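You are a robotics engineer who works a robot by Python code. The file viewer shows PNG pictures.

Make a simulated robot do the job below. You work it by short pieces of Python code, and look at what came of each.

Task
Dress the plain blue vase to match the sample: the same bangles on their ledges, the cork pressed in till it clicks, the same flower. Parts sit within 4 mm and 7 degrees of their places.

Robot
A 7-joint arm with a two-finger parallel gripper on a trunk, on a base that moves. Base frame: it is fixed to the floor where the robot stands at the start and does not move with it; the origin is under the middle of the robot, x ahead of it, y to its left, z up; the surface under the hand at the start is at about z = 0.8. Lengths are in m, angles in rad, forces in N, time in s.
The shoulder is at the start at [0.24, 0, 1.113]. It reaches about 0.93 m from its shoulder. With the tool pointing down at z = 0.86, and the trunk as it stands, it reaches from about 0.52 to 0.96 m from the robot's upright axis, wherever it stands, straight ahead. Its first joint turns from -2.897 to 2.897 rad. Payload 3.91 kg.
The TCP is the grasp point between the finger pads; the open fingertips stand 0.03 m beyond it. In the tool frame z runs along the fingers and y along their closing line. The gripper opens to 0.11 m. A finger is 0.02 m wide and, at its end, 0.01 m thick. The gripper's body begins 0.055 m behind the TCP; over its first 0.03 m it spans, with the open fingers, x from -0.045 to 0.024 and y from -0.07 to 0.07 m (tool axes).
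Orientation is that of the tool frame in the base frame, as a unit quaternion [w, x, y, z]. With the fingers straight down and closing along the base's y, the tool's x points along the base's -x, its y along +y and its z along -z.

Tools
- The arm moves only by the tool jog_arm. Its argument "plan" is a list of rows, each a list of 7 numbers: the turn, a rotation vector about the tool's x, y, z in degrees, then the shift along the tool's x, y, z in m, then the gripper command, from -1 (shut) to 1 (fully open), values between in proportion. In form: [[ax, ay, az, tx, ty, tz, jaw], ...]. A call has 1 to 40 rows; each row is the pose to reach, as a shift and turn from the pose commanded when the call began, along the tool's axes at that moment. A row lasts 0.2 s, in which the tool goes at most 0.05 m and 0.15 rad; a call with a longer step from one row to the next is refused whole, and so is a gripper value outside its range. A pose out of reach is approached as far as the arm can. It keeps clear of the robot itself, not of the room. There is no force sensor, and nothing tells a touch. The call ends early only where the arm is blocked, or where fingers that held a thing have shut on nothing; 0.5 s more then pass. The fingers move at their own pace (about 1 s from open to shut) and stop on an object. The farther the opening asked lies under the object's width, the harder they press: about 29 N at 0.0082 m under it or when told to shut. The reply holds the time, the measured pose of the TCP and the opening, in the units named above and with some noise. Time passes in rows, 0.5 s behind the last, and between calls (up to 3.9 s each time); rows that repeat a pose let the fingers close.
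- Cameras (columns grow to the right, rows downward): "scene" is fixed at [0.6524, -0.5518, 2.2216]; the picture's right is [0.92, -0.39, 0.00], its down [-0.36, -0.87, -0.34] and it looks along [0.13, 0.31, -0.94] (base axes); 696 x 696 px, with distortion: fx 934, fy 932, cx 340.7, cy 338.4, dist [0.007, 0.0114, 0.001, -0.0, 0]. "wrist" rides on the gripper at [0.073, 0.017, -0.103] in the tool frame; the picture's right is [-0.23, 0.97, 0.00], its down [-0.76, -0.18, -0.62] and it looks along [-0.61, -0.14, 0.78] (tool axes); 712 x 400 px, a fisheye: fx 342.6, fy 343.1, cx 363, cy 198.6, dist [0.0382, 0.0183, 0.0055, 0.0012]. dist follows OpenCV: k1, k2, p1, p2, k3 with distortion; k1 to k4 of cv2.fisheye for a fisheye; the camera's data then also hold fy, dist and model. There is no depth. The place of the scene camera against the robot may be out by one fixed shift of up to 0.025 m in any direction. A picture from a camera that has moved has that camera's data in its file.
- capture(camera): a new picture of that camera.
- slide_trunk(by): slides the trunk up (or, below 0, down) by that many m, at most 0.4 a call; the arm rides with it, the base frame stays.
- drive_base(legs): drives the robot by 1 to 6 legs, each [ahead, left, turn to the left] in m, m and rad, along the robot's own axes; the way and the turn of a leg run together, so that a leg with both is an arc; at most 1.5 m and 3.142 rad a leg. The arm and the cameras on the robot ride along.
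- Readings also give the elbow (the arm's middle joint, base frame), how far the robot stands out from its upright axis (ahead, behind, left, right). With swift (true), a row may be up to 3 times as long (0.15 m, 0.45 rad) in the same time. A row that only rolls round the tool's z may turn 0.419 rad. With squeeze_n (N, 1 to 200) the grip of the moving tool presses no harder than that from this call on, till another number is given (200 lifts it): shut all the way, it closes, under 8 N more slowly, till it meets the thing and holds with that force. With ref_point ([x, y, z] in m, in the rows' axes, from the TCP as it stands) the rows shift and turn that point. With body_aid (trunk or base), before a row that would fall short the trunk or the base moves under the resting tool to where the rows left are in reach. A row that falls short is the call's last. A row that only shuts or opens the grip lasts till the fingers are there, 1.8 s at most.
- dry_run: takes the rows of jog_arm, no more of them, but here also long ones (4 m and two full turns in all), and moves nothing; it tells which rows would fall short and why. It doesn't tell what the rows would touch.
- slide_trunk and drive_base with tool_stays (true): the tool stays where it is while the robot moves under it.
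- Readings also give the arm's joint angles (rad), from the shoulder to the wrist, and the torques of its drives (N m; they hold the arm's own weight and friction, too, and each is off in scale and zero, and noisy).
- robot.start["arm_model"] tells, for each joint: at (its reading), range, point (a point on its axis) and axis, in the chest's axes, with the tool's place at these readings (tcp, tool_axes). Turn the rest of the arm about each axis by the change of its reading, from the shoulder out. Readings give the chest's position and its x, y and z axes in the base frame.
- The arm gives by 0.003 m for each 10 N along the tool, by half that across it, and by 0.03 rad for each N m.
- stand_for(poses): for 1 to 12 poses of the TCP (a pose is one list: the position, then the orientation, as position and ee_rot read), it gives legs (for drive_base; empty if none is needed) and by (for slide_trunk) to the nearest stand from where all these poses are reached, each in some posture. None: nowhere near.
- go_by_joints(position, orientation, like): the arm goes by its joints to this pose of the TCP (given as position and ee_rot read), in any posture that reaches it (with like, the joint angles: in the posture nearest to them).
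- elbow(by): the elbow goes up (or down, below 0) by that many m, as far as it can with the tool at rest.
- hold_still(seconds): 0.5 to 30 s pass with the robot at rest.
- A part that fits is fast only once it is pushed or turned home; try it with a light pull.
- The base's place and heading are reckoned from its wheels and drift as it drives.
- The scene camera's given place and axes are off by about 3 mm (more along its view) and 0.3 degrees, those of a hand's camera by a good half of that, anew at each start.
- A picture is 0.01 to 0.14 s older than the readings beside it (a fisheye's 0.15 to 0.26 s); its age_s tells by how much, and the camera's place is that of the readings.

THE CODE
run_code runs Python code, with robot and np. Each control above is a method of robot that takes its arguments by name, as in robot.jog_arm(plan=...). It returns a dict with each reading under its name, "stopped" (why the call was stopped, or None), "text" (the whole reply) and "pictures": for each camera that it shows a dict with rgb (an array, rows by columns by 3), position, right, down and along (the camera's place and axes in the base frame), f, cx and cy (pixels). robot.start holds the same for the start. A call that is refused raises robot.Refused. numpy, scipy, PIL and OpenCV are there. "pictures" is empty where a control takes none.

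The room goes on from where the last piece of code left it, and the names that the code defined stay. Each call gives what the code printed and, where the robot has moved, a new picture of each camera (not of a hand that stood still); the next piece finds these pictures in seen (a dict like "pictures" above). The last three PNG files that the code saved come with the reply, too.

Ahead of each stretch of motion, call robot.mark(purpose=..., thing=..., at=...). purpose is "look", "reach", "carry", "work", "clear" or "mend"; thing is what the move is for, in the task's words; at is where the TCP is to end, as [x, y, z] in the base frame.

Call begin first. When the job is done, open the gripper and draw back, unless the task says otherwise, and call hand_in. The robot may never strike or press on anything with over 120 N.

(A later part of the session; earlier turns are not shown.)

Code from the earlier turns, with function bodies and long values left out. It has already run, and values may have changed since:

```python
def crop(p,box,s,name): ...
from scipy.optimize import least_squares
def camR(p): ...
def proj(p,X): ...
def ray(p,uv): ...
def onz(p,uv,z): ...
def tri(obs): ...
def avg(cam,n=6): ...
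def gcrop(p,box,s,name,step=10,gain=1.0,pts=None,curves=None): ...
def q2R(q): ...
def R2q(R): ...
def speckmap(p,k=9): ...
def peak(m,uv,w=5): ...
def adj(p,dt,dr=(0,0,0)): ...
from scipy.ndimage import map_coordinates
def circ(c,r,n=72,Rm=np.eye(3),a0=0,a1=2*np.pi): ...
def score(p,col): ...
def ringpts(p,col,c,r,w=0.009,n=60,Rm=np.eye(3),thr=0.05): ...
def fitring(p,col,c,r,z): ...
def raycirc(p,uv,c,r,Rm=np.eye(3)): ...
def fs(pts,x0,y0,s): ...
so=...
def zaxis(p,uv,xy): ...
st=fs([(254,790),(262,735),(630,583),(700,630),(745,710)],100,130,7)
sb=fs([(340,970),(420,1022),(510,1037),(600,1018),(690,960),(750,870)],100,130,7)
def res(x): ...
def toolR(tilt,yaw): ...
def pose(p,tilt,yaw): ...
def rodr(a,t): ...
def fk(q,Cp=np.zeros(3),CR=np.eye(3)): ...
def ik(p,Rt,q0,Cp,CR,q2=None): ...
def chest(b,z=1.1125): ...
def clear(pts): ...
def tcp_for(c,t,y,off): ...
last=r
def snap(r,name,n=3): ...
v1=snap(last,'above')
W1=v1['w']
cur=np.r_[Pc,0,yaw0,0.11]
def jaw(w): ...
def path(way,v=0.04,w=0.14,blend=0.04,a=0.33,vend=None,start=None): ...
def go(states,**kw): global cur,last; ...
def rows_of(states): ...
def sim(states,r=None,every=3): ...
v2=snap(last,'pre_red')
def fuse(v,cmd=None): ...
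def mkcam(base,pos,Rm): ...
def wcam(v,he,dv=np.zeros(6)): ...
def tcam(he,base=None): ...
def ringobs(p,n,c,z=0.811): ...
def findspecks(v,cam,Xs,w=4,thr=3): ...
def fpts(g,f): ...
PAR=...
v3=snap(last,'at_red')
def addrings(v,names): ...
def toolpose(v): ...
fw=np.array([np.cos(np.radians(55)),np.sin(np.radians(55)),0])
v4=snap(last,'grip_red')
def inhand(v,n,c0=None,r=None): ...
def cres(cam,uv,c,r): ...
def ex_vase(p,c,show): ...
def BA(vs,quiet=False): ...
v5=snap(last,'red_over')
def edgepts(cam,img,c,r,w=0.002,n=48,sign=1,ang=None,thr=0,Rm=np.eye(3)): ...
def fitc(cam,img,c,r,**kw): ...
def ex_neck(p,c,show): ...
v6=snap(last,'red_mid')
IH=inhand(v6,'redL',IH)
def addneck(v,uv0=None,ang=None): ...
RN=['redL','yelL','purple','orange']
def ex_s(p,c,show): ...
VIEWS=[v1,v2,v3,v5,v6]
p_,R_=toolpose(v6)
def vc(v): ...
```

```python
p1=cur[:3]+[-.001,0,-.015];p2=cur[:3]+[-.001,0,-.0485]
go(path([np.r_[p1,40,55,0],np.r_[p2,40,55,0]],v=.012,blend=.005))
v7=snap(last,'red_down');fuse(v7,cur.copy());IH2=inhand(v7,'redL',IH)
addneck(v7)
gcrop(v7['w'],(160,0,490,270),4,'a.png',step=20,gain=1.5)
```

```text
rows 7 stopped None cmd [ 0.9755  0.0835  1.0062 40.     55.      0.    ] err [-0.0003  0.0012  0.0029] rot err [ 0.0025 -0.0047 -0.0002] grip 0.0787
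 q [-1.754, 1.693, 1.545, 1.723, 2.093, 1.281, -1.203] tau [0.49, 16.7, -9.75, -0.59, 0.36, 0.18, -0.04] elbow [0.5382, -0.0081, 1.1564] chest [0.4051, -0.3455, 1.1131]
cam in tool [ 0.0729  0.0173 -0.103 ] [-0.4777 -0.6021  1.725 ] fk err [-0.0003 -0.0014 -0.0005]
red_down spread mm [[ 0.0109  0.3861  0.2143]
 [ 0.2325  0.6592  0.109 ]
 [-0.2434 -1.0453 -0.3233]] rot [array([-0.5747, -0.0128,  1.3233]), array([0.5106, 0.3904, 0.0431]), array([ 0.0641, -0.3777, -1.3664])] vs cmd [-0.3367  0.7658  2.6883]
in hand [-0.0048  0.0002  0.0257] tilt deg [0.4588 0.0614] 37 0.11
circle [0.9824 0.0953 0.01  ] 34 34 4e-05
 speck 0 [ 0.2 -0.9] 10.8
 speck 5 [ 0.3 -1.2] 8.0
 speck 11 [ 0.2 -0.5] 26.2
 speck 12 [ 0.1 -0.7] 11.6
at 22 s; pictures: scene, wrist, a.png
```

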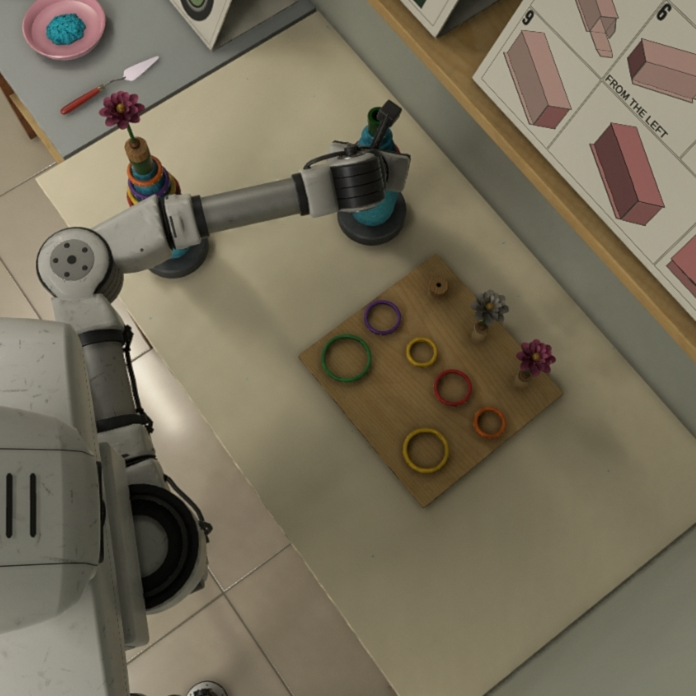

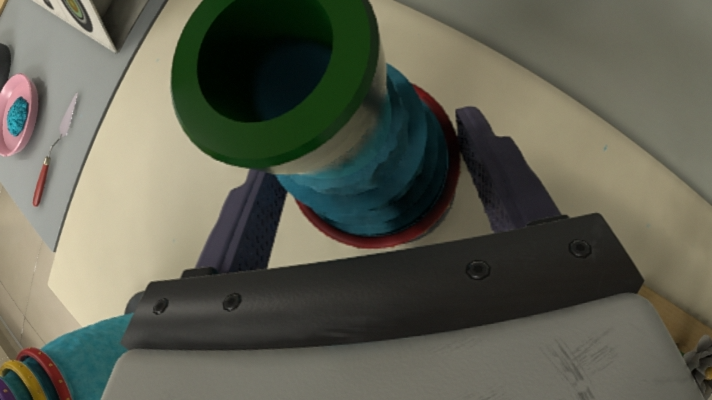

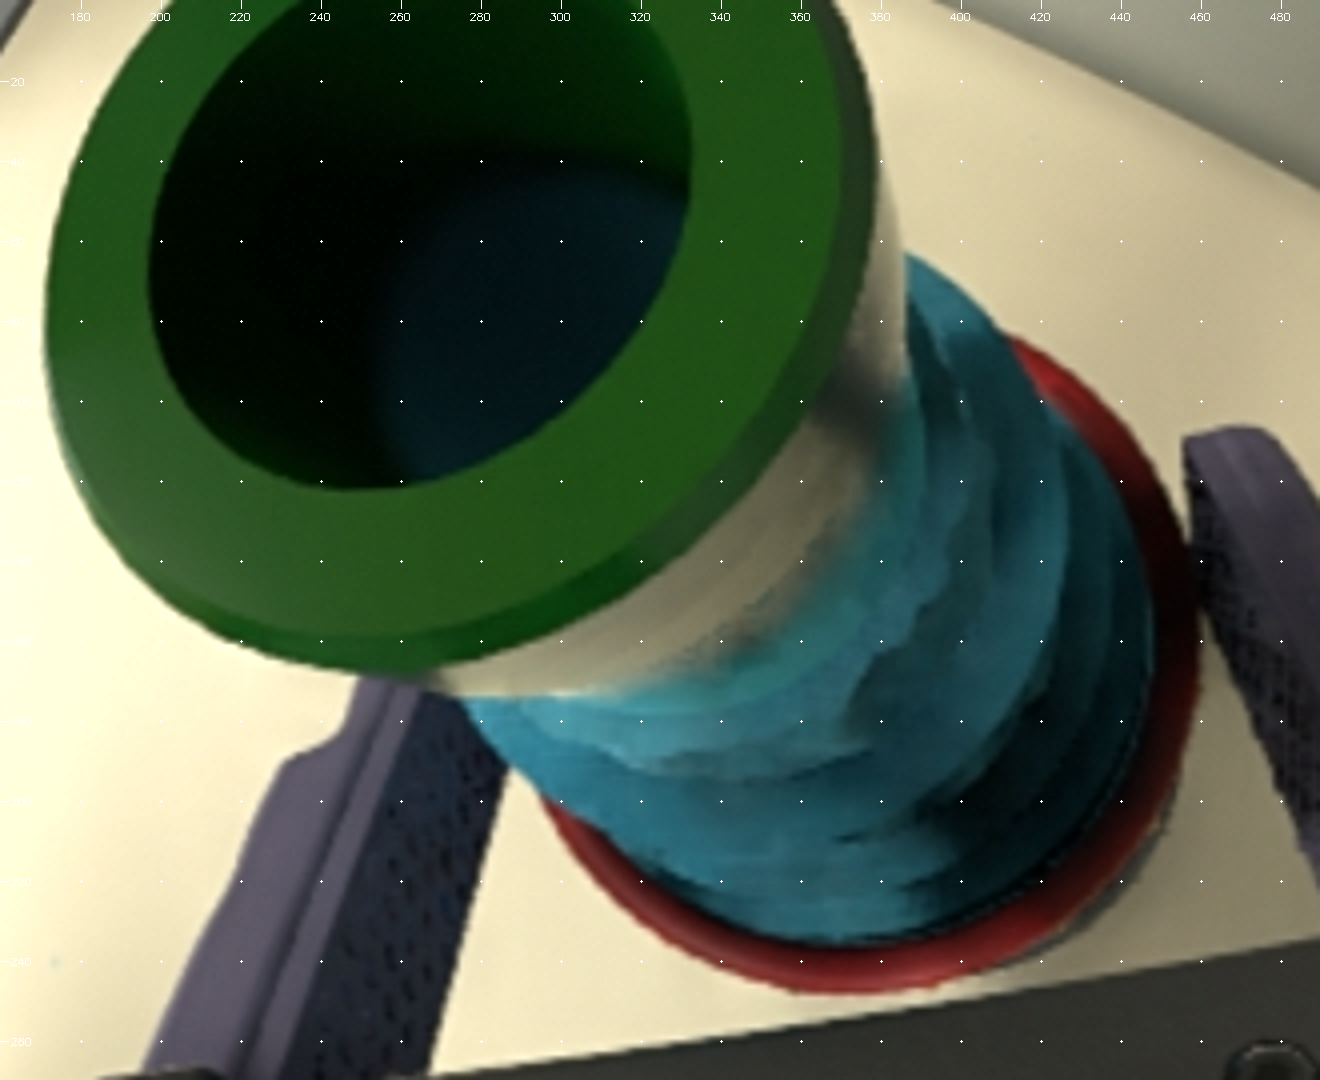

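```python
BIAS=np.array([-.0001,-.0008,0])
back=cur[:3]-0.085*fw+[0,0,.03]
gy=tcp_for(np.r_[PAR['yelL'][:2],0],40,45,[-.0066,0,.0273])+BIAS;gy[2]=.8375
st0=np.r_[cur[:5],.096]
pl=path([np.r_[back,40,55,.096],np.r_[gy+[0,0,.07],40,45,.088],np.r_[gy,40,45,.088]],v=.04,a=.25,blend=[.04,.045],start=st0)
print(len(pl),robot.dry_run(plan=rows_of(pl))['text'])
robot.mark(purpose='clear',thing='large red bangle',at=[float(v) for v in back])
go([st0])
robot.mark(purpose='reach',thing='large yellow bangle',at=[float(v) for v in gy])
go(pl)
v8=snap(last,'at_yel');fuse(v8,cur.copy());inhand(v8,'yelL',IH)
def scam(v): return adj(v['s'],PAR['sc'][:3],PAR['sc'][3:])
gcrop(v8['s'],(320,95,425,255),7,'a.png',step=20,gain=1.5,curves=[proj(scam(v8),circ([*PAR['V'],.9825],.037,a0=2.5,a1=5.9))])
```

```text
16 every row is in reach
rows 1 stopped None cmd [ 0.9755  0.0835  1.0062 40.     55.      0.096 ] err [-0.0007  0.0009  0.0021] rot err [ 0.0025 -0.0047 -0.0002] grip 0.0957
 q [-1.754, 1.691, 1.546, 1.724, 2.094, 1.281, -1.204] tau [1.2, 17.52, -11.17, -1.13, 0.57, -0.13, -0.05] elbow [0.5374, -0.0033, 1.1599] chest [0.4053, -0.3453, 1.113]
rows 16 stopped None cmd [ 0.8905 -0.3236  0.8375 40.     45.      0.088 ] err [-0.0002 -0.0006  0.0027] rot err [-0.0027 -0.002   0.0044] grip 0.088
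 q [-1.148, 1.641, 2.002, 2.423, 2.379, 1.712, -2.328] tau [0.61, 13.28, -7.89, 1.82, 0.53, 0.63, -0.07] elbow [0.734, -0.0841, 1.1263] chest [0.4053, -0.3454, 1.1131]
cam in tool [ 0.0738  0.0154 -0.1025] [-0.479  -0.6017  1.7232] fk err [-0.0009  0.     -0.0007]
at_yel spread mm [[ 0.3949 -0.7279  0.2454]
 [ 0.1078  1.4092  0.2557]
 [-0.5027 -0.6812 -0.501 ]] rot [array([-0.1432,  0.5698,  0.8736]), array([-0.5482,  0.2428,  0.9436]), array([ 0.6913, -0.8126, -1.8172])] vs cmd [-0.6306  0.081   2.4546]
in hand [-0.0047  0.0001  0.0266] tilt deg [-0.4057 -1.5665] 59 0.31
at 26 s; pictures: scene, wrist, a.png
```

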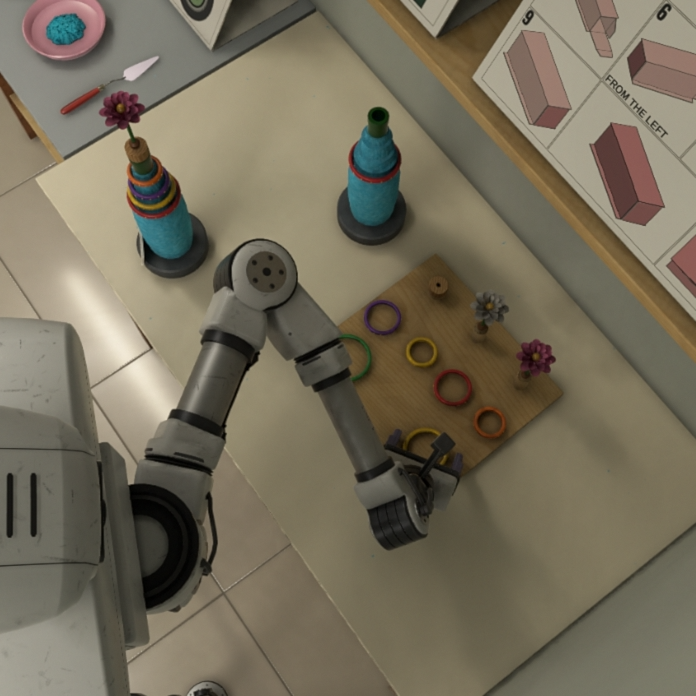

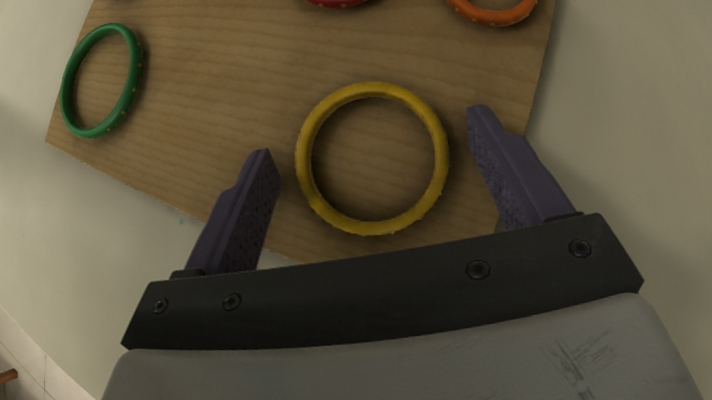

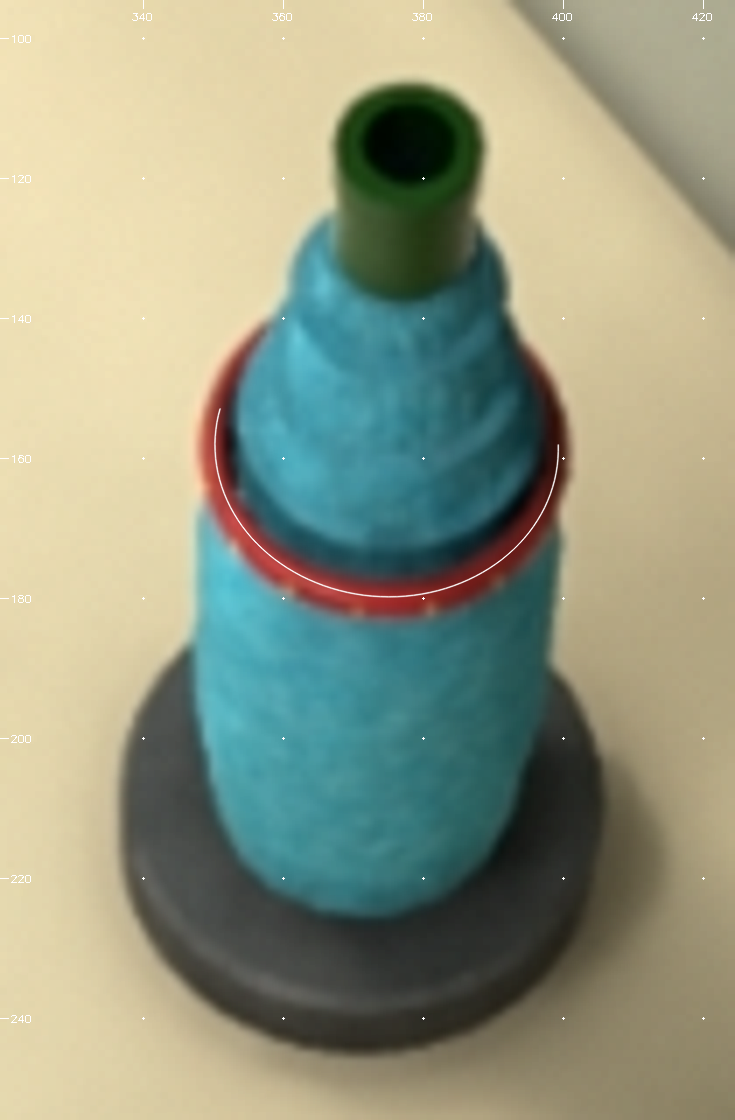

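```python
go([np.r_[cur[:5],0]],squeeze_n=15)
assert 0.064<last['grip_width']<0.072
IH=np.array([-.005,0,.0268])
def carry(t_xy,ztop,zend,tilt,yaw,lift=.07):
    t=np.r_[t_xy,ztop];d=t-cur[:3];d[2]=0;d/=np.linalg.norm(d)
    return path([np.r_[cur[:3]+[0,0,lift],cur[3],cur[4],0],np.r_[t-.10*d,tilt,yaw,0],np.r_[t,tilt,yaw,0],np.r_[t_xy,zend,tilt,yaw,0]],v=.03,a=.25,blend=[.05,.05,.025])
t=tcp_for(np.r_[PAR['V'],1.13],40,55,IH)+[0,-.001,-.002]
pl=carry(t[:2],t[2],t[2]-.09,40,55);dr=robot.dry_run(plan=rows_of(pl))['text'];print(t,len(pl),dr);assert dr.startswith('every')
robot.mark(purpose='carry',thing='large yellow bangle',at=[float(t[0]),float(t[1]),1.026])
go(pl)
v9=snap(last,'yel_mid');fuse(v9,cur.copy());IH=inhand(v9,'yelL',IH)
def neck_in_tool(v):
    addneck(v);cam=wcam(v,PAR['he'])
    o=least_squares(lambda x:np.r_[cres(cam,v['neck'][1],x,.00995),.5*cres(cam,v['neck'][0],x,.015)],np.r_[PAR['V'],PAR['zn']],loss='soft_l1',x_scale=.001)
    print('neck world',o.x,'ring world',v['Pf']+v['Rf']@IH);return o.x
N=neck_in_tool(v9)
gcrop(v9['w'],(260,50,490,270),5,'a.png',step=20,gain=1.5,curves=[proj(tcam(PAR['he']),circ(IH,PAR['yelL'][2],Rm=toolR(40,0).T))])
```

```text
rows 1 stopped None cmd [ 0.8905 -0.3236  0.8375 40.     45.      0.    ] err [-0.0003 -0.0005  0.0028] rot err [-0.0027 -0.002   0.0044] grip 0.0678
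 q [-1.148, 1.641, 2.002, 2.423, 2.379, 1.712, -2.328] tau [0.8, 13.21, -7.96, 1.49, 0.51, 0.72, -0.11] elbow [0.734, -0.0841, 1.1263] chest [0.4037, -0.3452, 1.1153]
[0.9754 0.0833 1.1517] 25 every row is in reach
rows 25 stopped None cmd [ 0.9754  0.0833  1.0617 40.     55.      0.    ] err [-0.0009 -0.0004  0.0015] rot err [ 0.0033  0.0008 -0.0031] grip 0.0678
 q [-1.745, 1.74, 1.452, 1.689, 2.018, 1.349, -1.138] tau [0.7, 17.33, -10.89, -1.5, 0.54, -0.24, -0.07] elbow [0.539, -0.0092, 1.1829] chest [0.4037, -0.3452, 1.1153]
cam in tool [ 0.0739  0.0179 -0.1014] [-0.4788 -0.5991  1.727 ] fk err [-0.0003  0.0001  0.0013]
yel_mid spread mm [[-0.5589 -0.5071 -0.1913]
 [ 1.4426  0.8692 -0.9557]
 [-0.8837 -0.3621  1.147 ]] rot [array([-0.3392,  1.5711,  1.8199]), array([ 0.5091, -0.0959, -1.9885]), array([-0.1698, -1.4752,  0.1686])] vs cmd [-0.3037  0.1493  1.6473]
in hand [-0.0029  0.0001  0.0286] tilt deg [-0.1377 -1.786 ] 45 0.08
circle [0.9823 0.096  0.0099] 48 48 9e-05
 speck 0 [-0.6 -0.7] 8.8
 speck 2 [-0.6 -0.7] 9.8
 speck 3 [-0.6 -0.6] 5.6
 speck 5 [-0.9 -0.8] 7.5
 speck 11 [-0.1 -0.2] 18.5
 speck 12 [0. 0.] 10.1
neck world [0.9822 0.096  1.0976] ring world [0.9845 0.0966 1.0397]
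at 33 s; pictures: scene, wrist, a.png
```

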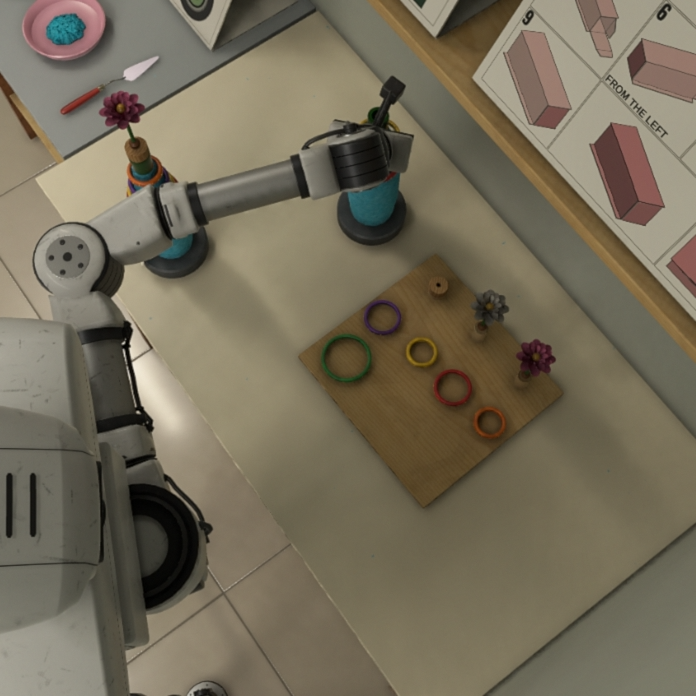

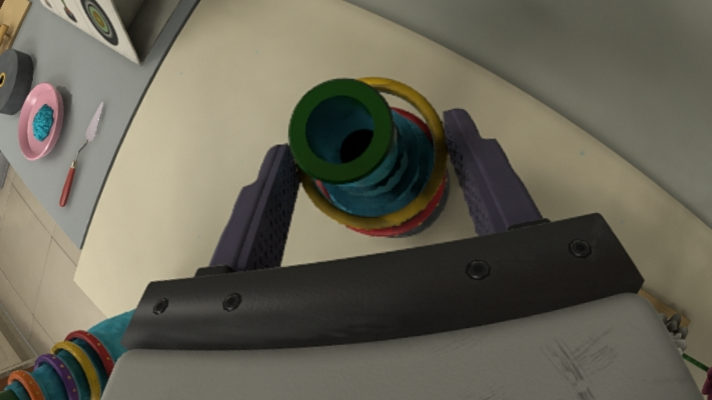

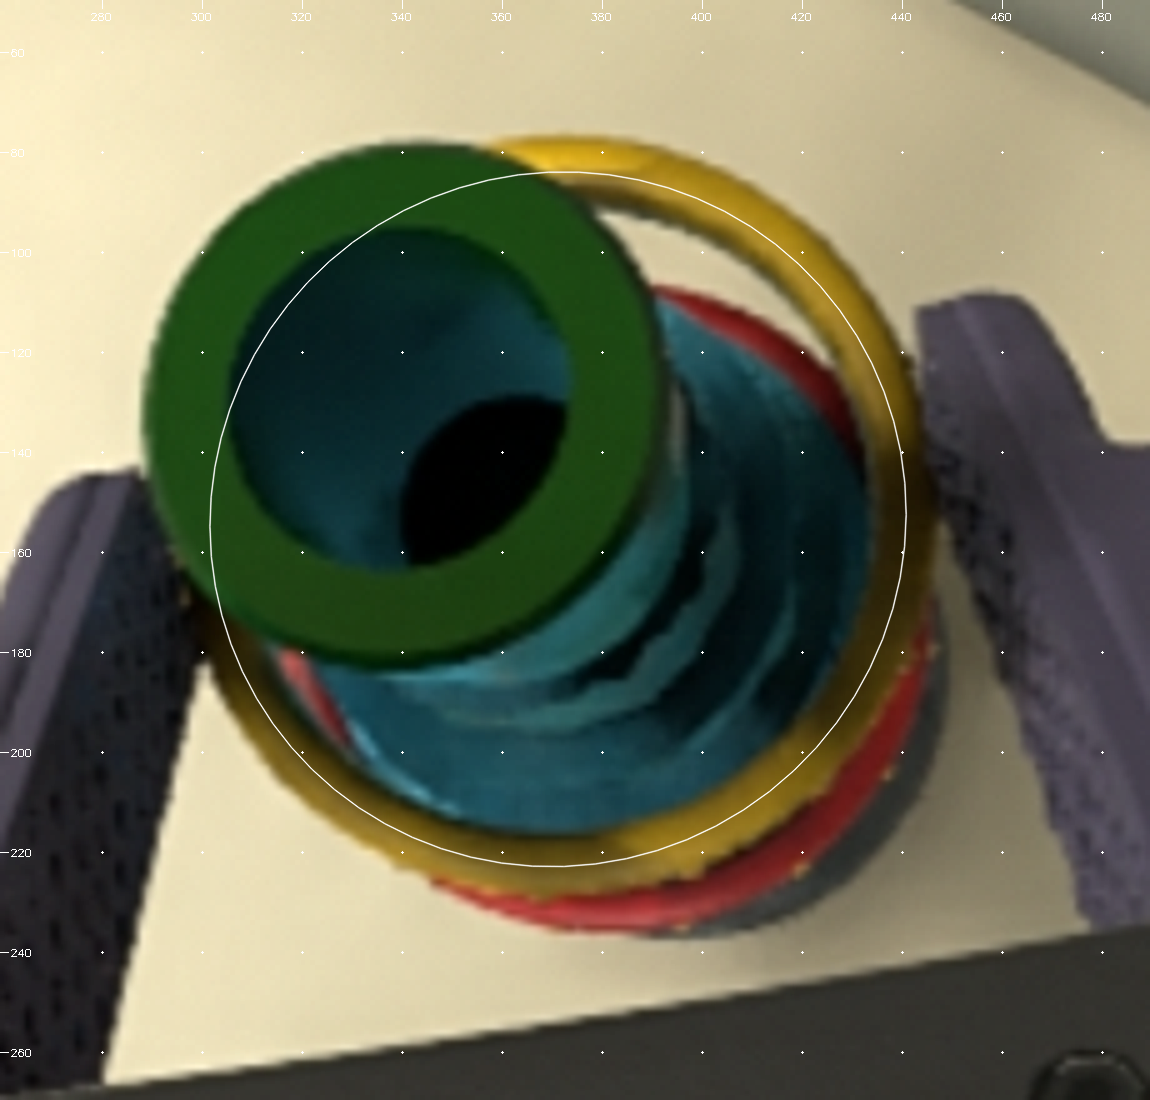

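```python
p1=cur[:3]+[-.0023,-.0006,-.010];p2=cur[:3]+[-.0023,-.0006,-.0372]
go(path([np.r_[p1,40,55,0],np.r_[p2,40,55,0]],v=.011,blend=.004))
v10=snap(last,'yel_down');fuse(v10,cur.copy());N=neck_in_tool(v10)
```

```text
rows 6 stopped None cmd [ 0.9731  0.0827  1.0245 40.     55.      0.    ] err [-0.0001 -0.0013  0.0042] rot err [ 0.0042 -0.0009 -0.0035] grip 0.0678
 q [-1.758, 1.696, 1.499, 1.723, 2.075, 1.318, -1.173] tau [-0.12, 16.29, -9.64, -0.87, 0.46, 0.02, -0.11] elbow [0.5363, -0.0051, 1.1613] chest [0.4036, -0.3454, 1.1153]
cam in tool [ 0.0741  0.0159 -0.1012] [-0.4773 -0.6022  1.7255] fk err [-0.0018  0.0009  0.001 ]
yel_down spread mm [[ 0.4692 -1.2055 -0.0932]
 [ 0.8308  1.4812 -0.8445]
 [-1.3    -0.2757  0.9377]] rot [array([-0.3642,  0.4048,  1.3359]), array([ 1.121 ,  1.0166, -0.2352]), array([-0.7569, -1.4213, -1.1008])] vs cmd [-0.5318 -0.0523  4.2493]
circle [0.9826 0.0938 0.0097] 48 48 6e-05
 speck 0 [ 0.7 -0.1] 10.7
 speck 2 [ 0.9 -0.1] 11.3
 speck 3 [ 0.9 -0.5] 5.8
 speck 5 [ 0.8 -0.5] 7.6
 speck 11 [0.  0.5] 20.1
 speck 12 [-0.2  0.1] 11.4
neck world [0.9826 0.0944 1.0962] ring world [0.982  0.0958 1.0052]
at 34 s; pictures: scene, wrist
```

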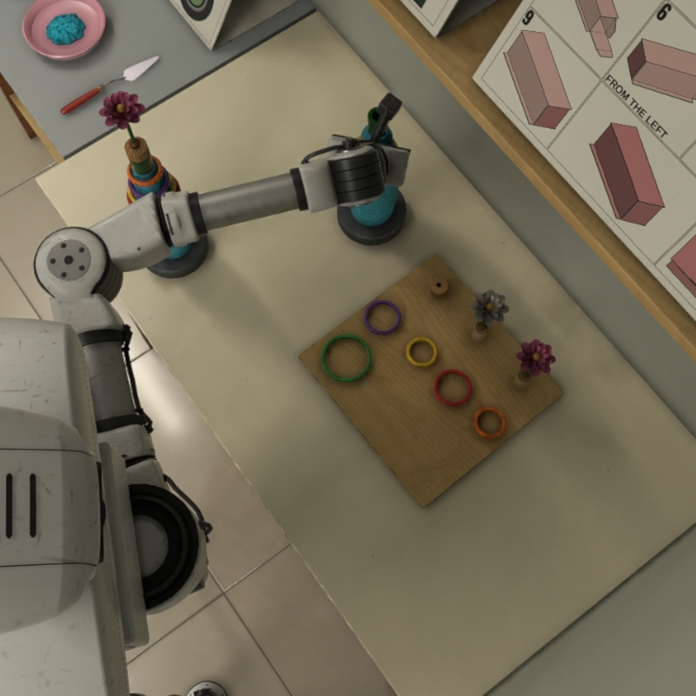

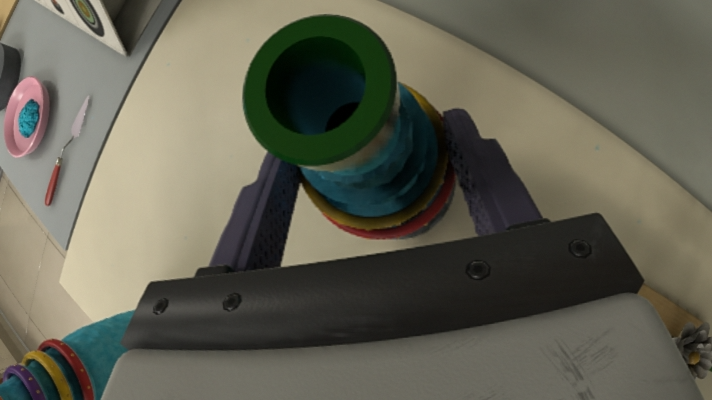

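```python
def release_and_reach(prev,wopen,n,name,yaw,wnext):
    back=cur[:3]-0.08*fw+[0,0,.025]
    g=tcp_for(np.r_[PAR[n][:2],0],40,yaw,[-.0066,0,.0262])+BIAS;g[2]=.8376
    st0=np.r_[cur[:5],wopen]
    pl=path([np.r_[back,40,55,wopen],np.r_[g+[0,0,.07],40,yaw,wnext],np.r_[g,40,yaw,wnext]],v=.04,a=.25,blend=[.04,.045],start=st0)
    dr=robot.dry_run(plan=rows_of(pl))['text'];print(len(pl),dr);assert dr.startswith('every')
    robot.mark(purpose='clear',thing=prev,at=[float(v) for v in back]);go([st0])
    robot.mark(purpose='reach',thing=name,at=[float(v) for v in g]);go(pl)
release_and_reach('large yellow bangle',.088,'purple','purple bangle',55,.077)
v11=snap(last,'at_pur');fuse(v11,cur.copy());IH=inhand(v11,'purple',[-.006,0,.027])
gcrop(v11['s'],(320,95,425,255),7,'a.png',step=20,gain=1.5,curves=[proj(scam(v8),circ([*PAR['V'],1.002],.032,a0=2.5,a1=5.9))])
```

```text
12 every row is in reach
rows 1 stopped None cmd [ 0.9731  0.0827  1.0245 40.     55.      0.088 ] err [-0.0002  0.0014  0.002 ] rot err [-0.0024 -0.0008  0.0018] grip 0.0879
 q [-1.752, 1.695, 1.503, 1.716, 2.073, 1.323, -1.178] tau [1.1, 17.57, -11.27, -1.04, 0.55, -0.07, -0.1] elbow [0.5361, -0.0056, 1.1626] chest [0.4037, -0.3452, 1.1152]
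rows 12 stopped None cmd [ 0.9173 -0.0985  0.8376 40.     55.      0.077 ] err [-0.0006 -0.0003  0.001 ] rot err [ 0.0024 -0.0034  0.005 ] grip 0.0781
 q [-1.712, 1.496, 1.88, 2.197, 2.519, 1.471, -1.773] tau [1.03, 14.13, -9.43, 1.81, 0.53, 0.38, -0.14] elbow [0.5476, -0.0059, 1.0771] chest [0.4037, -0.3452, 1.1155]
cam in tool [ 0.0744  0.0159 -0.1012] [-0.4804 -0.6025  1.724 ] fk err [-0.0012  0.0007  0.0015]
at_pur spread mm [[ 0.2277 -1.134  -0.3174]
 [ 0.7188  1.5916 -0.846 ]
 [-0.9465 -0.4576  1.1634]] rot [array([1.0036, 0.1518, 1.7468]), array([-0.418 ,  0.6574,  0.7328]), array([-0.5856, -0.8092, -2.4797])] vs cmd [-0.8523  0.8588  1.3174]
in hand [-0.0063  0.001   0.0256] tilt deg [-0.3235  0.955 ] 66 0.08
at 38 s; pictures: scene, wrist, a.png
```

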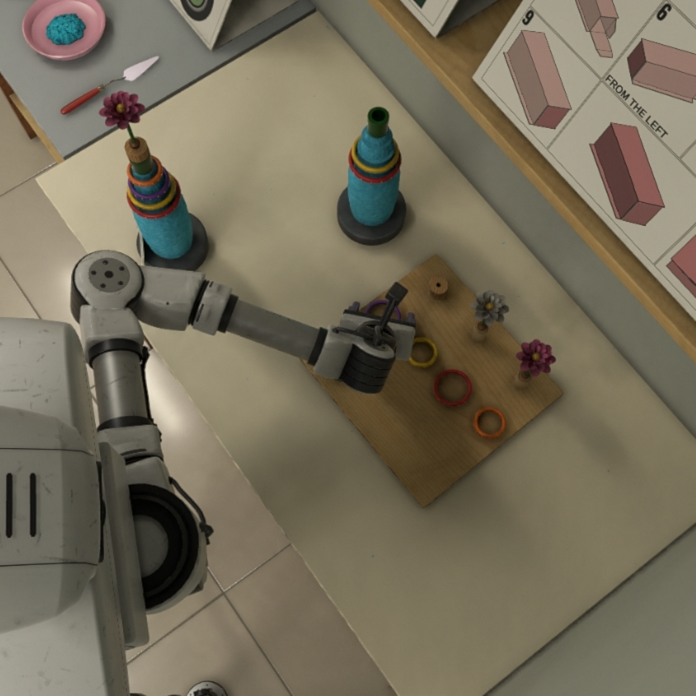

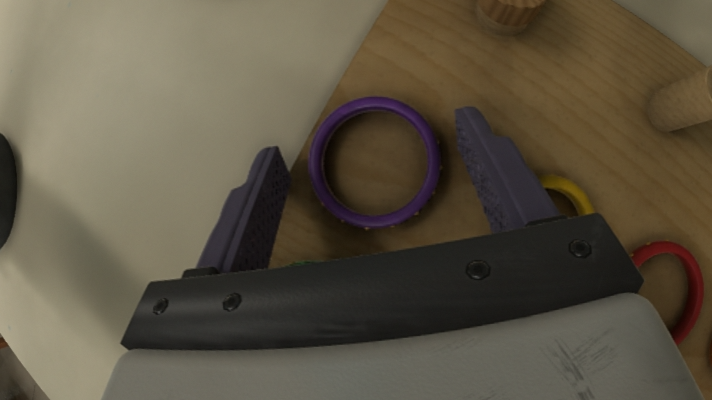

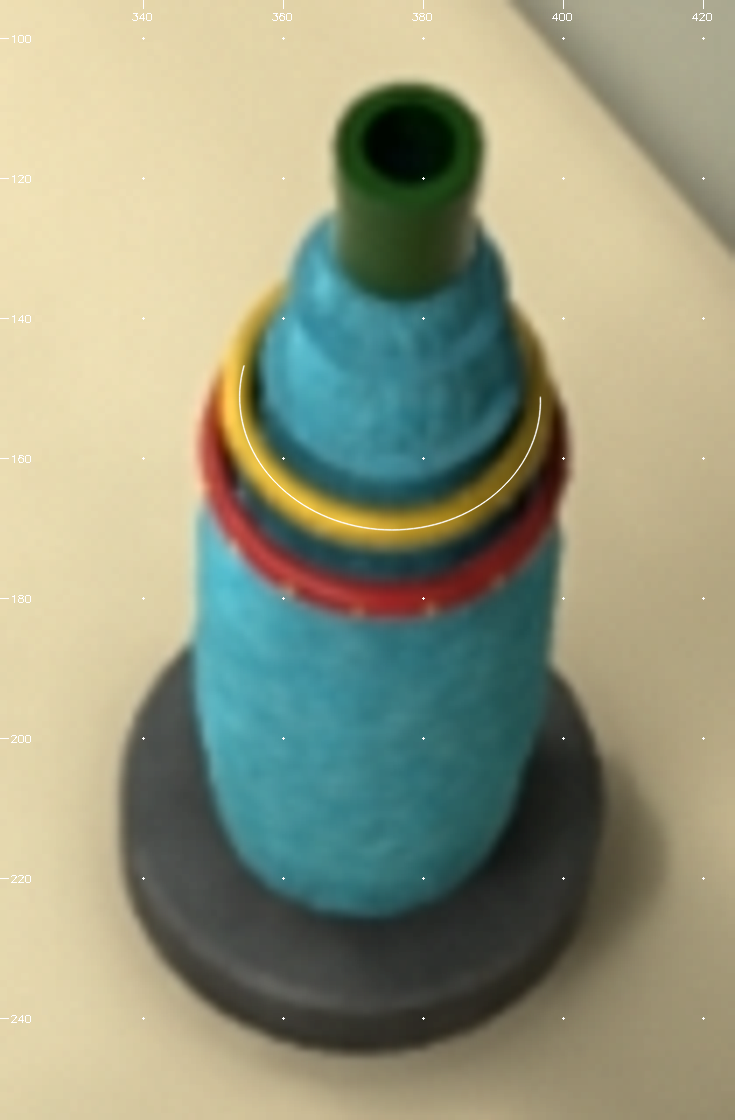

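```python
def grip_carry(n,name,wexp,zmid,zfin,tag):
    global IH
    go([np.r_[cur[:5],0]],squeeze_n=15)
    assert abs(last['grip_width']-wexp)<.004
    v=snap(last,'grip_'+tag,2);fuse(v,cur.copy());IH=inhand(v,n,IH)
    t=tcp_for([.9824,.0957,1.13],40,55,IH)+[.0003,-.0007,-.0016]
    pl=carry(t[:2],t[2],t[2]-(1.13-zmid),40,55);dr=robot.dry_run(plan=rows_of(pl))['text'];print(t,len(pl),dr);assert dr.startswith('every')
    robot.mark(purpose='carry',thing=name,at=[float(t[0]),float(t[1]),float(t[2]-(1.13-zfin))])
    go(pl)
    v=snap(last,tag+'_mid');fuse(v,cur.copy());IH=inhand(v,n,IH);v['N']=neck_in_tool(v)
    gcrop(v['w'],(270,60,480,250),5,'a.png',step=20,gain=1.5,curves=[proj(tcam(PAR['he']),circ(IH,PAR[n][2],Rm=toolR(40,0).T))])
    return v
v12=grip_carry('purple','purple bangle',.058,1.075,1.024,'pur')
```

```text
rows 1 stopped None cmd [ 0.9173 -0.0985  0.8376 40.     55.      0.    ] err [-0.0007 -0.0004  0.0014] rot err [ 0.0005 -0.0022  0.003 ] grip 0.0585
 q [-1.712, 1.496, 1.88, 2.197, 2.517, 1.473, -1.773] tau [0.98, 14.41, -9.96, 1.88, 0.6, 0.4, -0.07] elbow [0.5476, -0.0059, 1.0771] chest [0.4037, -0.3452, 1.1155]
cam in tool [ 0.0743  0.0161 -0.1014] [-0.4778 -0.6025  1.7228] fk err [-0.0016  0.0009  0.0009]
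grip_pur spread mm [[ 0.397  -1.1625 -0.1145]
 [ 0.8153  1.4713 -0.6462]
 [-1.2123 -0.3087  0.7607]] rot [array([-0.1858, -0.1288, -0.0824]), array([0.351 , 0.068 , 0.7653]), array([-0.1652,  0.0608, -0.6829])] vs cmd [-1.1216  0.7874  1.5145]
in hand [-0.0067  0.0002  0.0257] tilt deg [ 0.1916 -0.7404] 66 0.07
[0.976  0.0858 1.1523] 19 every row is in reach
rows 19 stopped None cmd [ 0.976   0.0858  1.0973 40.     55.      0.    ] err [-0.0006  0.0007 -0.    ] rot err [ 0.003  -0.003   0.0033] grip 0.0585
 q [-1.731, 1.754, 1.379, 1.646, 1.99, 1.407, -1.089] tau [0.75, 17.62, -10.92, -1.21, 0.52, -0.21, -0.07] elbow [0.5442, -0.0077, 1.1853] chest [0.4038, -0.3452, 1.115]
cam in tool [ 0.0744  0.0168 -0.1028] [-0.4796 -0.6015  1.7249] fk err [-0.0012  0.      0.0027]
pur_mid spread mm [[ 0.1891 -0.5068 -1.0952]
 [ 0.8096  0.9878 -0.5004]
 [-0.9987 -0.481   1.5957]] rot [array([0.3126, 0.5977, 0.7758]), array([-0.1224,  0.4291, -0.9777]), array([-0.1902, -1.0268,  0.2019])] vs cmd [-0.7506  1.2197  1.0493]
in hand [-0.0071 -0.0001  0.0263] tilt deg [-1.4872 -1.9061] 54 0.17
circle [0.9825 0.0949 0.0098] 48 48 0.00011
 speck 0 [-0.2 -0.6] 9.6
 speck 2 [-0.1 -0.5] 10.0
 speck 3 [-0.4 -0.6] 4.5
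 speck 5 [-0.3 -0.9] 6.1
 speck 11 [-0.7 -0. ] 18.1
neck world [0.9825 0.0952 1.096 ] ring world [0.9817 0.0966 1.0737]
at 44 s; pictures: scene, wrist, a.png
```

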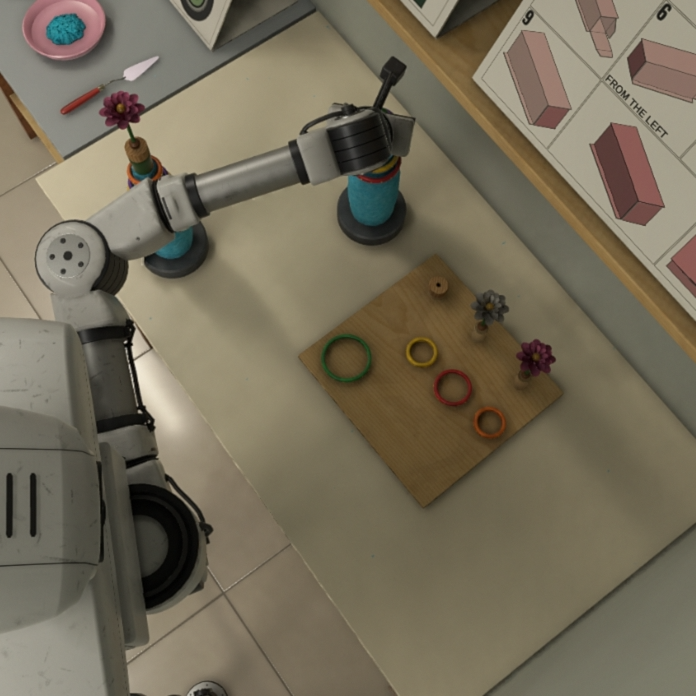

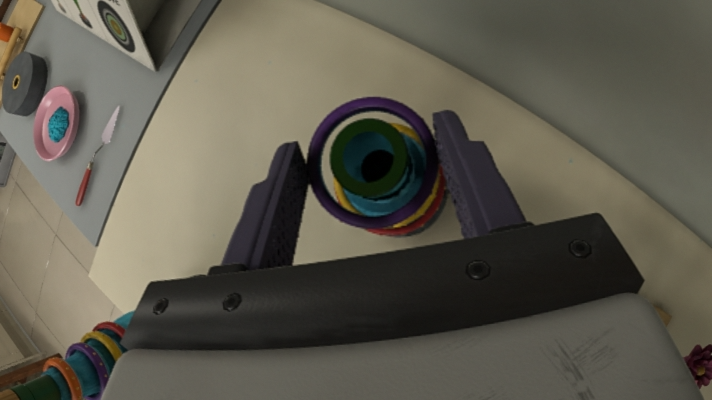

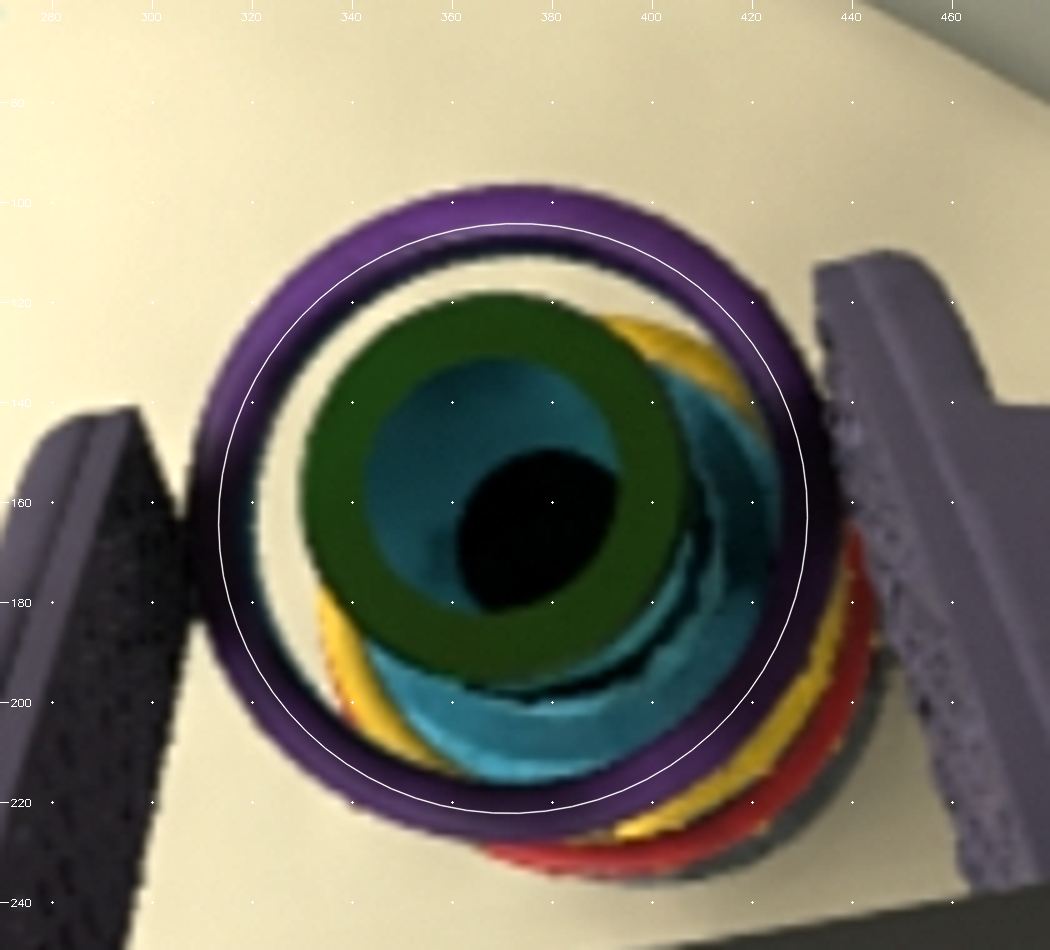

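```python
IH=np.array([-.0067,.0002,.0257])
p1=cur[:3]+[.0006,-.0012,-.012];p2=cur[:3]+[.0006,-.0012,-.0497]
go(path([np.r_[p1,40,55,0],np.r_[p2,40,55,0]],v=.012,blend=.004))
v13=snap(last,'pur_down');fuse(v13,cur.copy());N=neck_in_tool(v13)
```

```text
rows 7 stopped None cmd [ 0.9766  0.0846  1.0476 40.     55.      0.    ] err [0.0006 0.0009 0.0006] rot err [ 0.0007 -0.0042  0.0043] grip 0.0585
 q [-1.74, 1.691, 1.445, 1.689, 2.065, 1.363, -1.14] tau [1.18, 17.76, -10.94, -0.87, 0.61, -0.23, -0.07] elbow [0.5409, -0.0053, 1.1615] chest [0.4038, -0.3451, 1.115]
cam in tool [ 0.0731  0.0171 -0.1024] [-0.4786 -0.6017  1.7256] fk err [-0.002   0.0003  0.0018]
pur_down spread mm [[ 0.5351 -0.363  -0.4655]
 [ 0.9378  0.3967 -0.9106]
 [-1.4729 -0.0337  1.3761]] rot [array([-0.154 ,  0.2074,  0.869 ]), array([ 0.3059,  0.452 , -1.1705]), array([-0.1519, -0.6595,  0.3015])] vs cmd [0.1034 1.2759 1.0196]
circle [0.9835 0.0952 0.0098] 48 48 6e-05
 speck 0 [ 0.7 -0.9] 10.1
 speck 2 [ 0.8 -1. ] 10.1
 speck 3 [ 0.6 -1.2] 6.4
 speck 5 [ 0.5 -1.5] 7.4
 speck 11 [ 0.2 -0.7] 19.5
 speck 12 [ 0.1 -0.8] 10.4
neck world [0.9835 0.0954 1.0966] ring world [0.9834 0.0951 1.0247]
at 45 s; pictures: scene, wrist
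```

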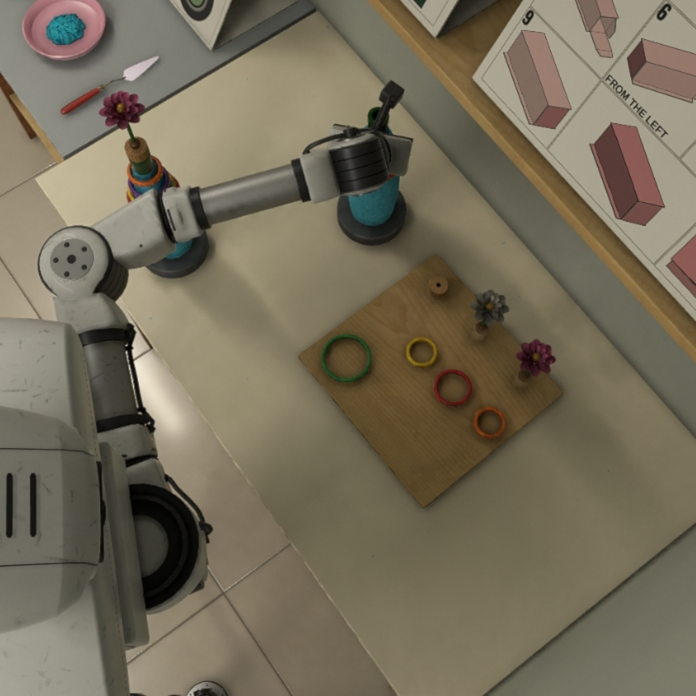

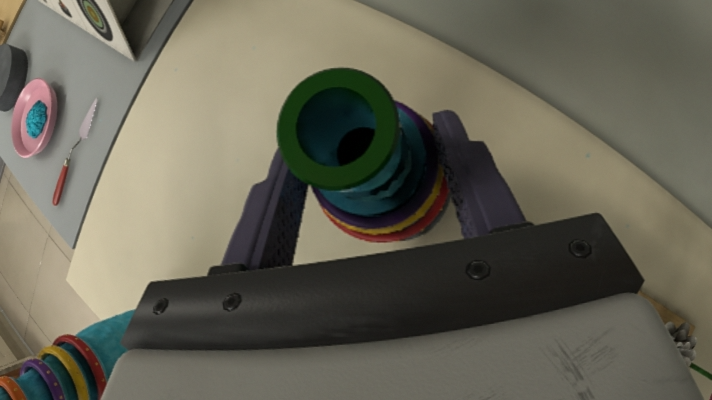

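```python
def box(x,y,z,s=.006):
    G=[np.linspace(a,b,max(2,int((b-a)/s)+2)) for a,b in(x,y,z)];return np.stack(np.meshgrid(*G),-1).reshape(-1,3)
BODY=np.vstack([box((-.045,.024),(-.07,.07),(-.12,-.055)),box((.058,.098),(0,.036),(-.135,-.092)),box((-.045,.045),(-.05,.05),(-.25,-.12),.012)])
def handpts(w):
    f=np.vstack([box((-.01,.01),(w/2,w/2+.012),(0,.03)),box((-.011,.011),(w/2,w/2+.022),(-.055,0))]);return np.vstack([BODY,f,f*[1,-1,1]])
def dcyl(X,c,r,z0,z1):
    a=np.hypot(X[:,0]-c[0],X[:,1]-c[1])-r;b=np.maximum(z0-X[:,2],X[:,2]-z1);return (np.hypot(np.maximum(a,0),np.maximum(b,0))+np.minimum(np.maximum(a,b),0)).min()
OBS=dict(gf=[(PAR['gf'],.032,.925,.96),(PAR['gf'],.011,.8,.86)],fl=[(PAR['fl'],.032,.925,.96),(PAR['fl'],.011,.8,.86)],cork=[(PAR['cork'],.016,.8,.845)],
 vase=[(PAR['V'],.042,.8,.99),(PAR['V'],.035,.99,1.01),(PAR['V'],.03,1.01,1.03),(PAR['V'],.025,1.03,1.06),(PAR['V'],.016,1.06,1.098)])
def check(states,w=None,held=None,first=None):
    S=np.array([cur if first is None else first]+list(states));S=np.vstack([np.linspace(S[i],S[i+1],4)[1:] for i in range(len(S)-1)]);out={}
    for i,s in enumerate(S):
        H=handpts(s[5] if w is None else w);H=H if held is None else np.vstack([H,held]);X=H@toolR(s[3],s[4]).T+s[:3]
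        for k,L in OBS.items():
            d=min(dcyl(X,*c) for c in L)
            if d<out.get(k,(9,))[0]: out[k]=(round(float(d),4),i//3)
    print('clear',out);return out
back=cur[:3]-0.075*fw+[0,0,.015]
g=tcp_for(np.r_[PAR['orange'][:2],0],40,45,[-.0064,0,.0264])+BIAS;g[2]=.8379
st0=np.r_[cur[:5],.078]
pl=path([np.r_[back,40,55,.078],np.r_[g+[-.012,0,.15],40,45,.067],np.r_[g,40,45,.067]],v=.04,a=.25,blend=[.04,.07],start=st0)
dr=robot.dry_run(plan=rows_of(pl))['text'];print(len(pl),dr);c=check(pl,first=st0)
assert dr.startswith('every') and min(c['gf'][0],c['fl'][0])>.018
robot.mark(purpose='clear',thing='purple bangle',at=[float(v) for v in back]);go([st0])
robot.mark(purpose='reach',thing='orange bangle',at=[float(v) for v in g]);go(pl)
v14=snap(last,'at_or');fuse(v14,cur.copy());IH=inhand(v14,'orange',[-.006,0,.027])
gcrop(v14['s'],(320,95,425,255),7,'a.png',step=20,gain=1.5,curves=[proj(scam(v8),circ([*PAR['V'],1.023],.027,a0=2.5,a1=5.9))])
```

```text
17 every row is in reach
clear {'gf': (0.0344, 8), 'fl': (0.0225, 11), 'cork': (0.1641, 6), 'vase': (0.0082, 0)}
rows 1 stopped None cmd [ 0.9766  0.0846  1.0476 40.     55.      0.078 ] err [0.0006 0.0008 0.0006] rot err [ 0.0007 -0.0042  0.0043] grip 0.0775
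 q [-1.74, 1.691, 1.445, 1.689, 2.065, 1.363, -1.138] tau [0.91, 17.66, -11.08, -0.82, 0.6, -0.18, -0.11] elbow [0.5409, -0.0053, 1.1615] chest [0.4037, -0.3452, 1.115]
rows 17 stopped None cmd [ 0.9997 -0.321   0.8379 40.     45.      0.067 ] err [0.0009 0.0002 0.0023] rot err [-0.0024 -0.0011  0.002 ] grip 0.0676
 q [-1.079, 1.555, 1.885, 2.087, 2.37, 1.628, -2.07] tau [0.46, 15.14, -9.77, 1.18, 0.61, 0.48, -0.09] elbow [0.7527, -0.1005, 1.0962] chest [0.4041, -0.3459, 1.114]
cam in tool [ 0.0735  0.0168 -0.1025] [-0.4772 -0.6021  1.7233] fk err [-0.0012 -0.0003  0.0003]
at_or spread mm [[ 0.2225 -0.2462 -0.0555]
 [ 0.7146  0.7851 -0.2264]
 [-0.9371 -0.539   0.2819]] rot [array([-0.4884,  0.3729, -0.7365]), array([ 0.6249,  0.1302, -0.3026]), array([-0.1366, -0.5031,  1.0391])] vs cmd [0.6978 0.4409 2.3555]
in hand [-0.0095 -0.0002  0.0288] tilt deg [  0.1046 -12.3554] 65 0.24
at 50 s; pictures: scene, wrist, a.png
```

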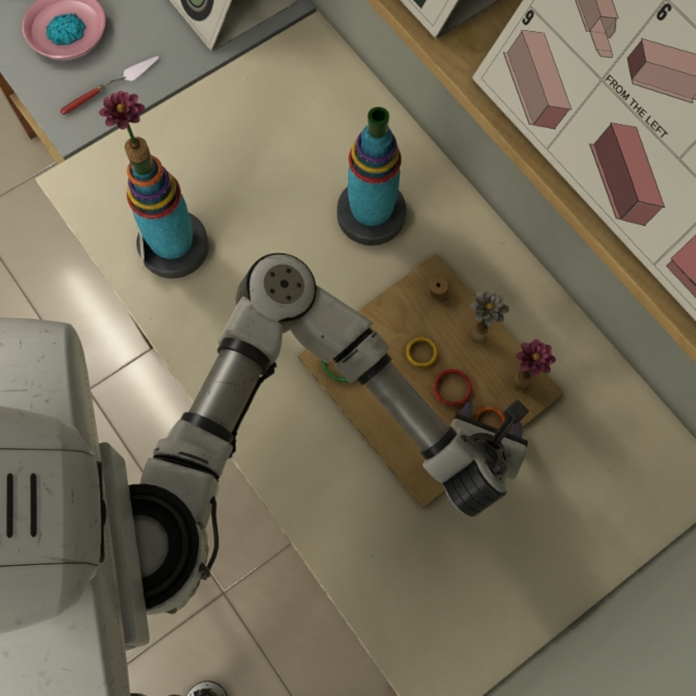

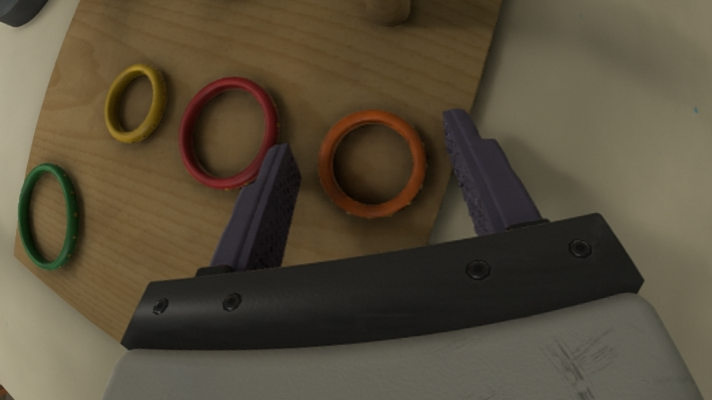

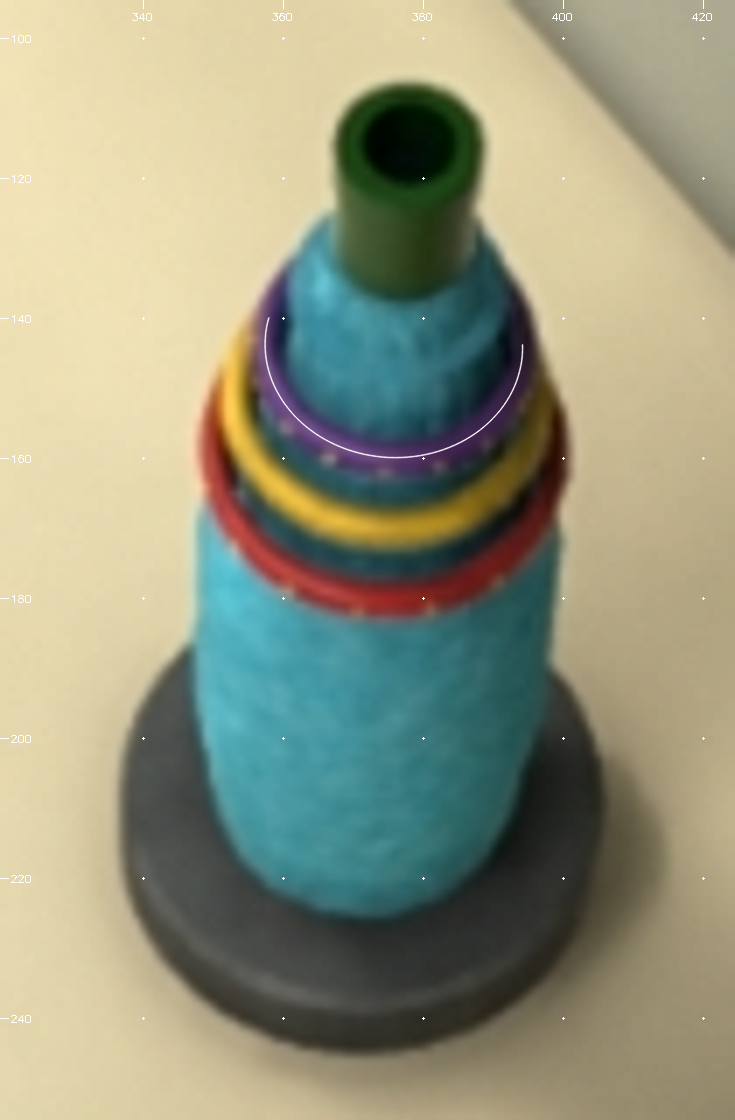

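```python
def outer_inhand(v,ro,c0,col):
    U=toolR(v['cmd'][3],0);tc=tcam(PAR['he'],v['w']);cam=mkcam(tc,U@tc['position'],U@camR(tc));c=U@np.array(c0)
    im=v['w']['f32'];img={'orange':im[...,0]-im[...,1],'red':im[...,0]-im[...,1],'purple':im[...,2]-im[...,1]}[col]
    uv,c,r=fitc(cam,img,c,ro,sign=-1,thr=.4,n=72)
    c2=cam['position']+(c-cam['position'])*ro/r;print('level frame',c,r,'scaled',c2,'tool',U.T@c2,'rel corner',c2-U@[-.0094,0,.0298]);return U.T@c2,uv
outer_inhand(v4,.040,[-.006,0,.027],'red');outer_inhand(v11,.030,[-.006,0,.026],'purple')
c,uv=outer_inhand(v14,.025,[-.007,0,.026],'orange')
gcrop(v14['w'],(270,80,480,240),6,'a.png',step=20,gain=1.6,pts=uv)
```

```text
circle [0.0128 0.0003 0.0401] 63 72 0.00014
level frame [ 0.0128  0.0003 -0.0245] 0.040051641816213526 scaled [ 0.0128  0.0003 -0.0243] tool [-0.0059 -0.0003  0.0269] rel corner [0.0008 0.0003 0.0045]
circle [ 0.0119 -0.0007  0.0299] 72 72 0.00012
level frame [ 0.0119 -0.0007 -0.0238] 0.029864370532168512 scaled [ 0.012  -0.0006 -0.0245] tool [-0.0065  0.0006  0.0265] rel corner [ 0.0001 -0.0006  0.0044]
circle [0.0114 0.0004 0.0244] 72 72 0.00012
level frame [ 0.0114  0.0004 -0.0244] 0.024411545434602465 scaled [ 0.0119  0.0008 -0.0281] tool [-0.0089 -0.0008  0.0292] rel corner [-0.0001  0.0008  0.0008]
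at 50 s; pictures: a.png
```

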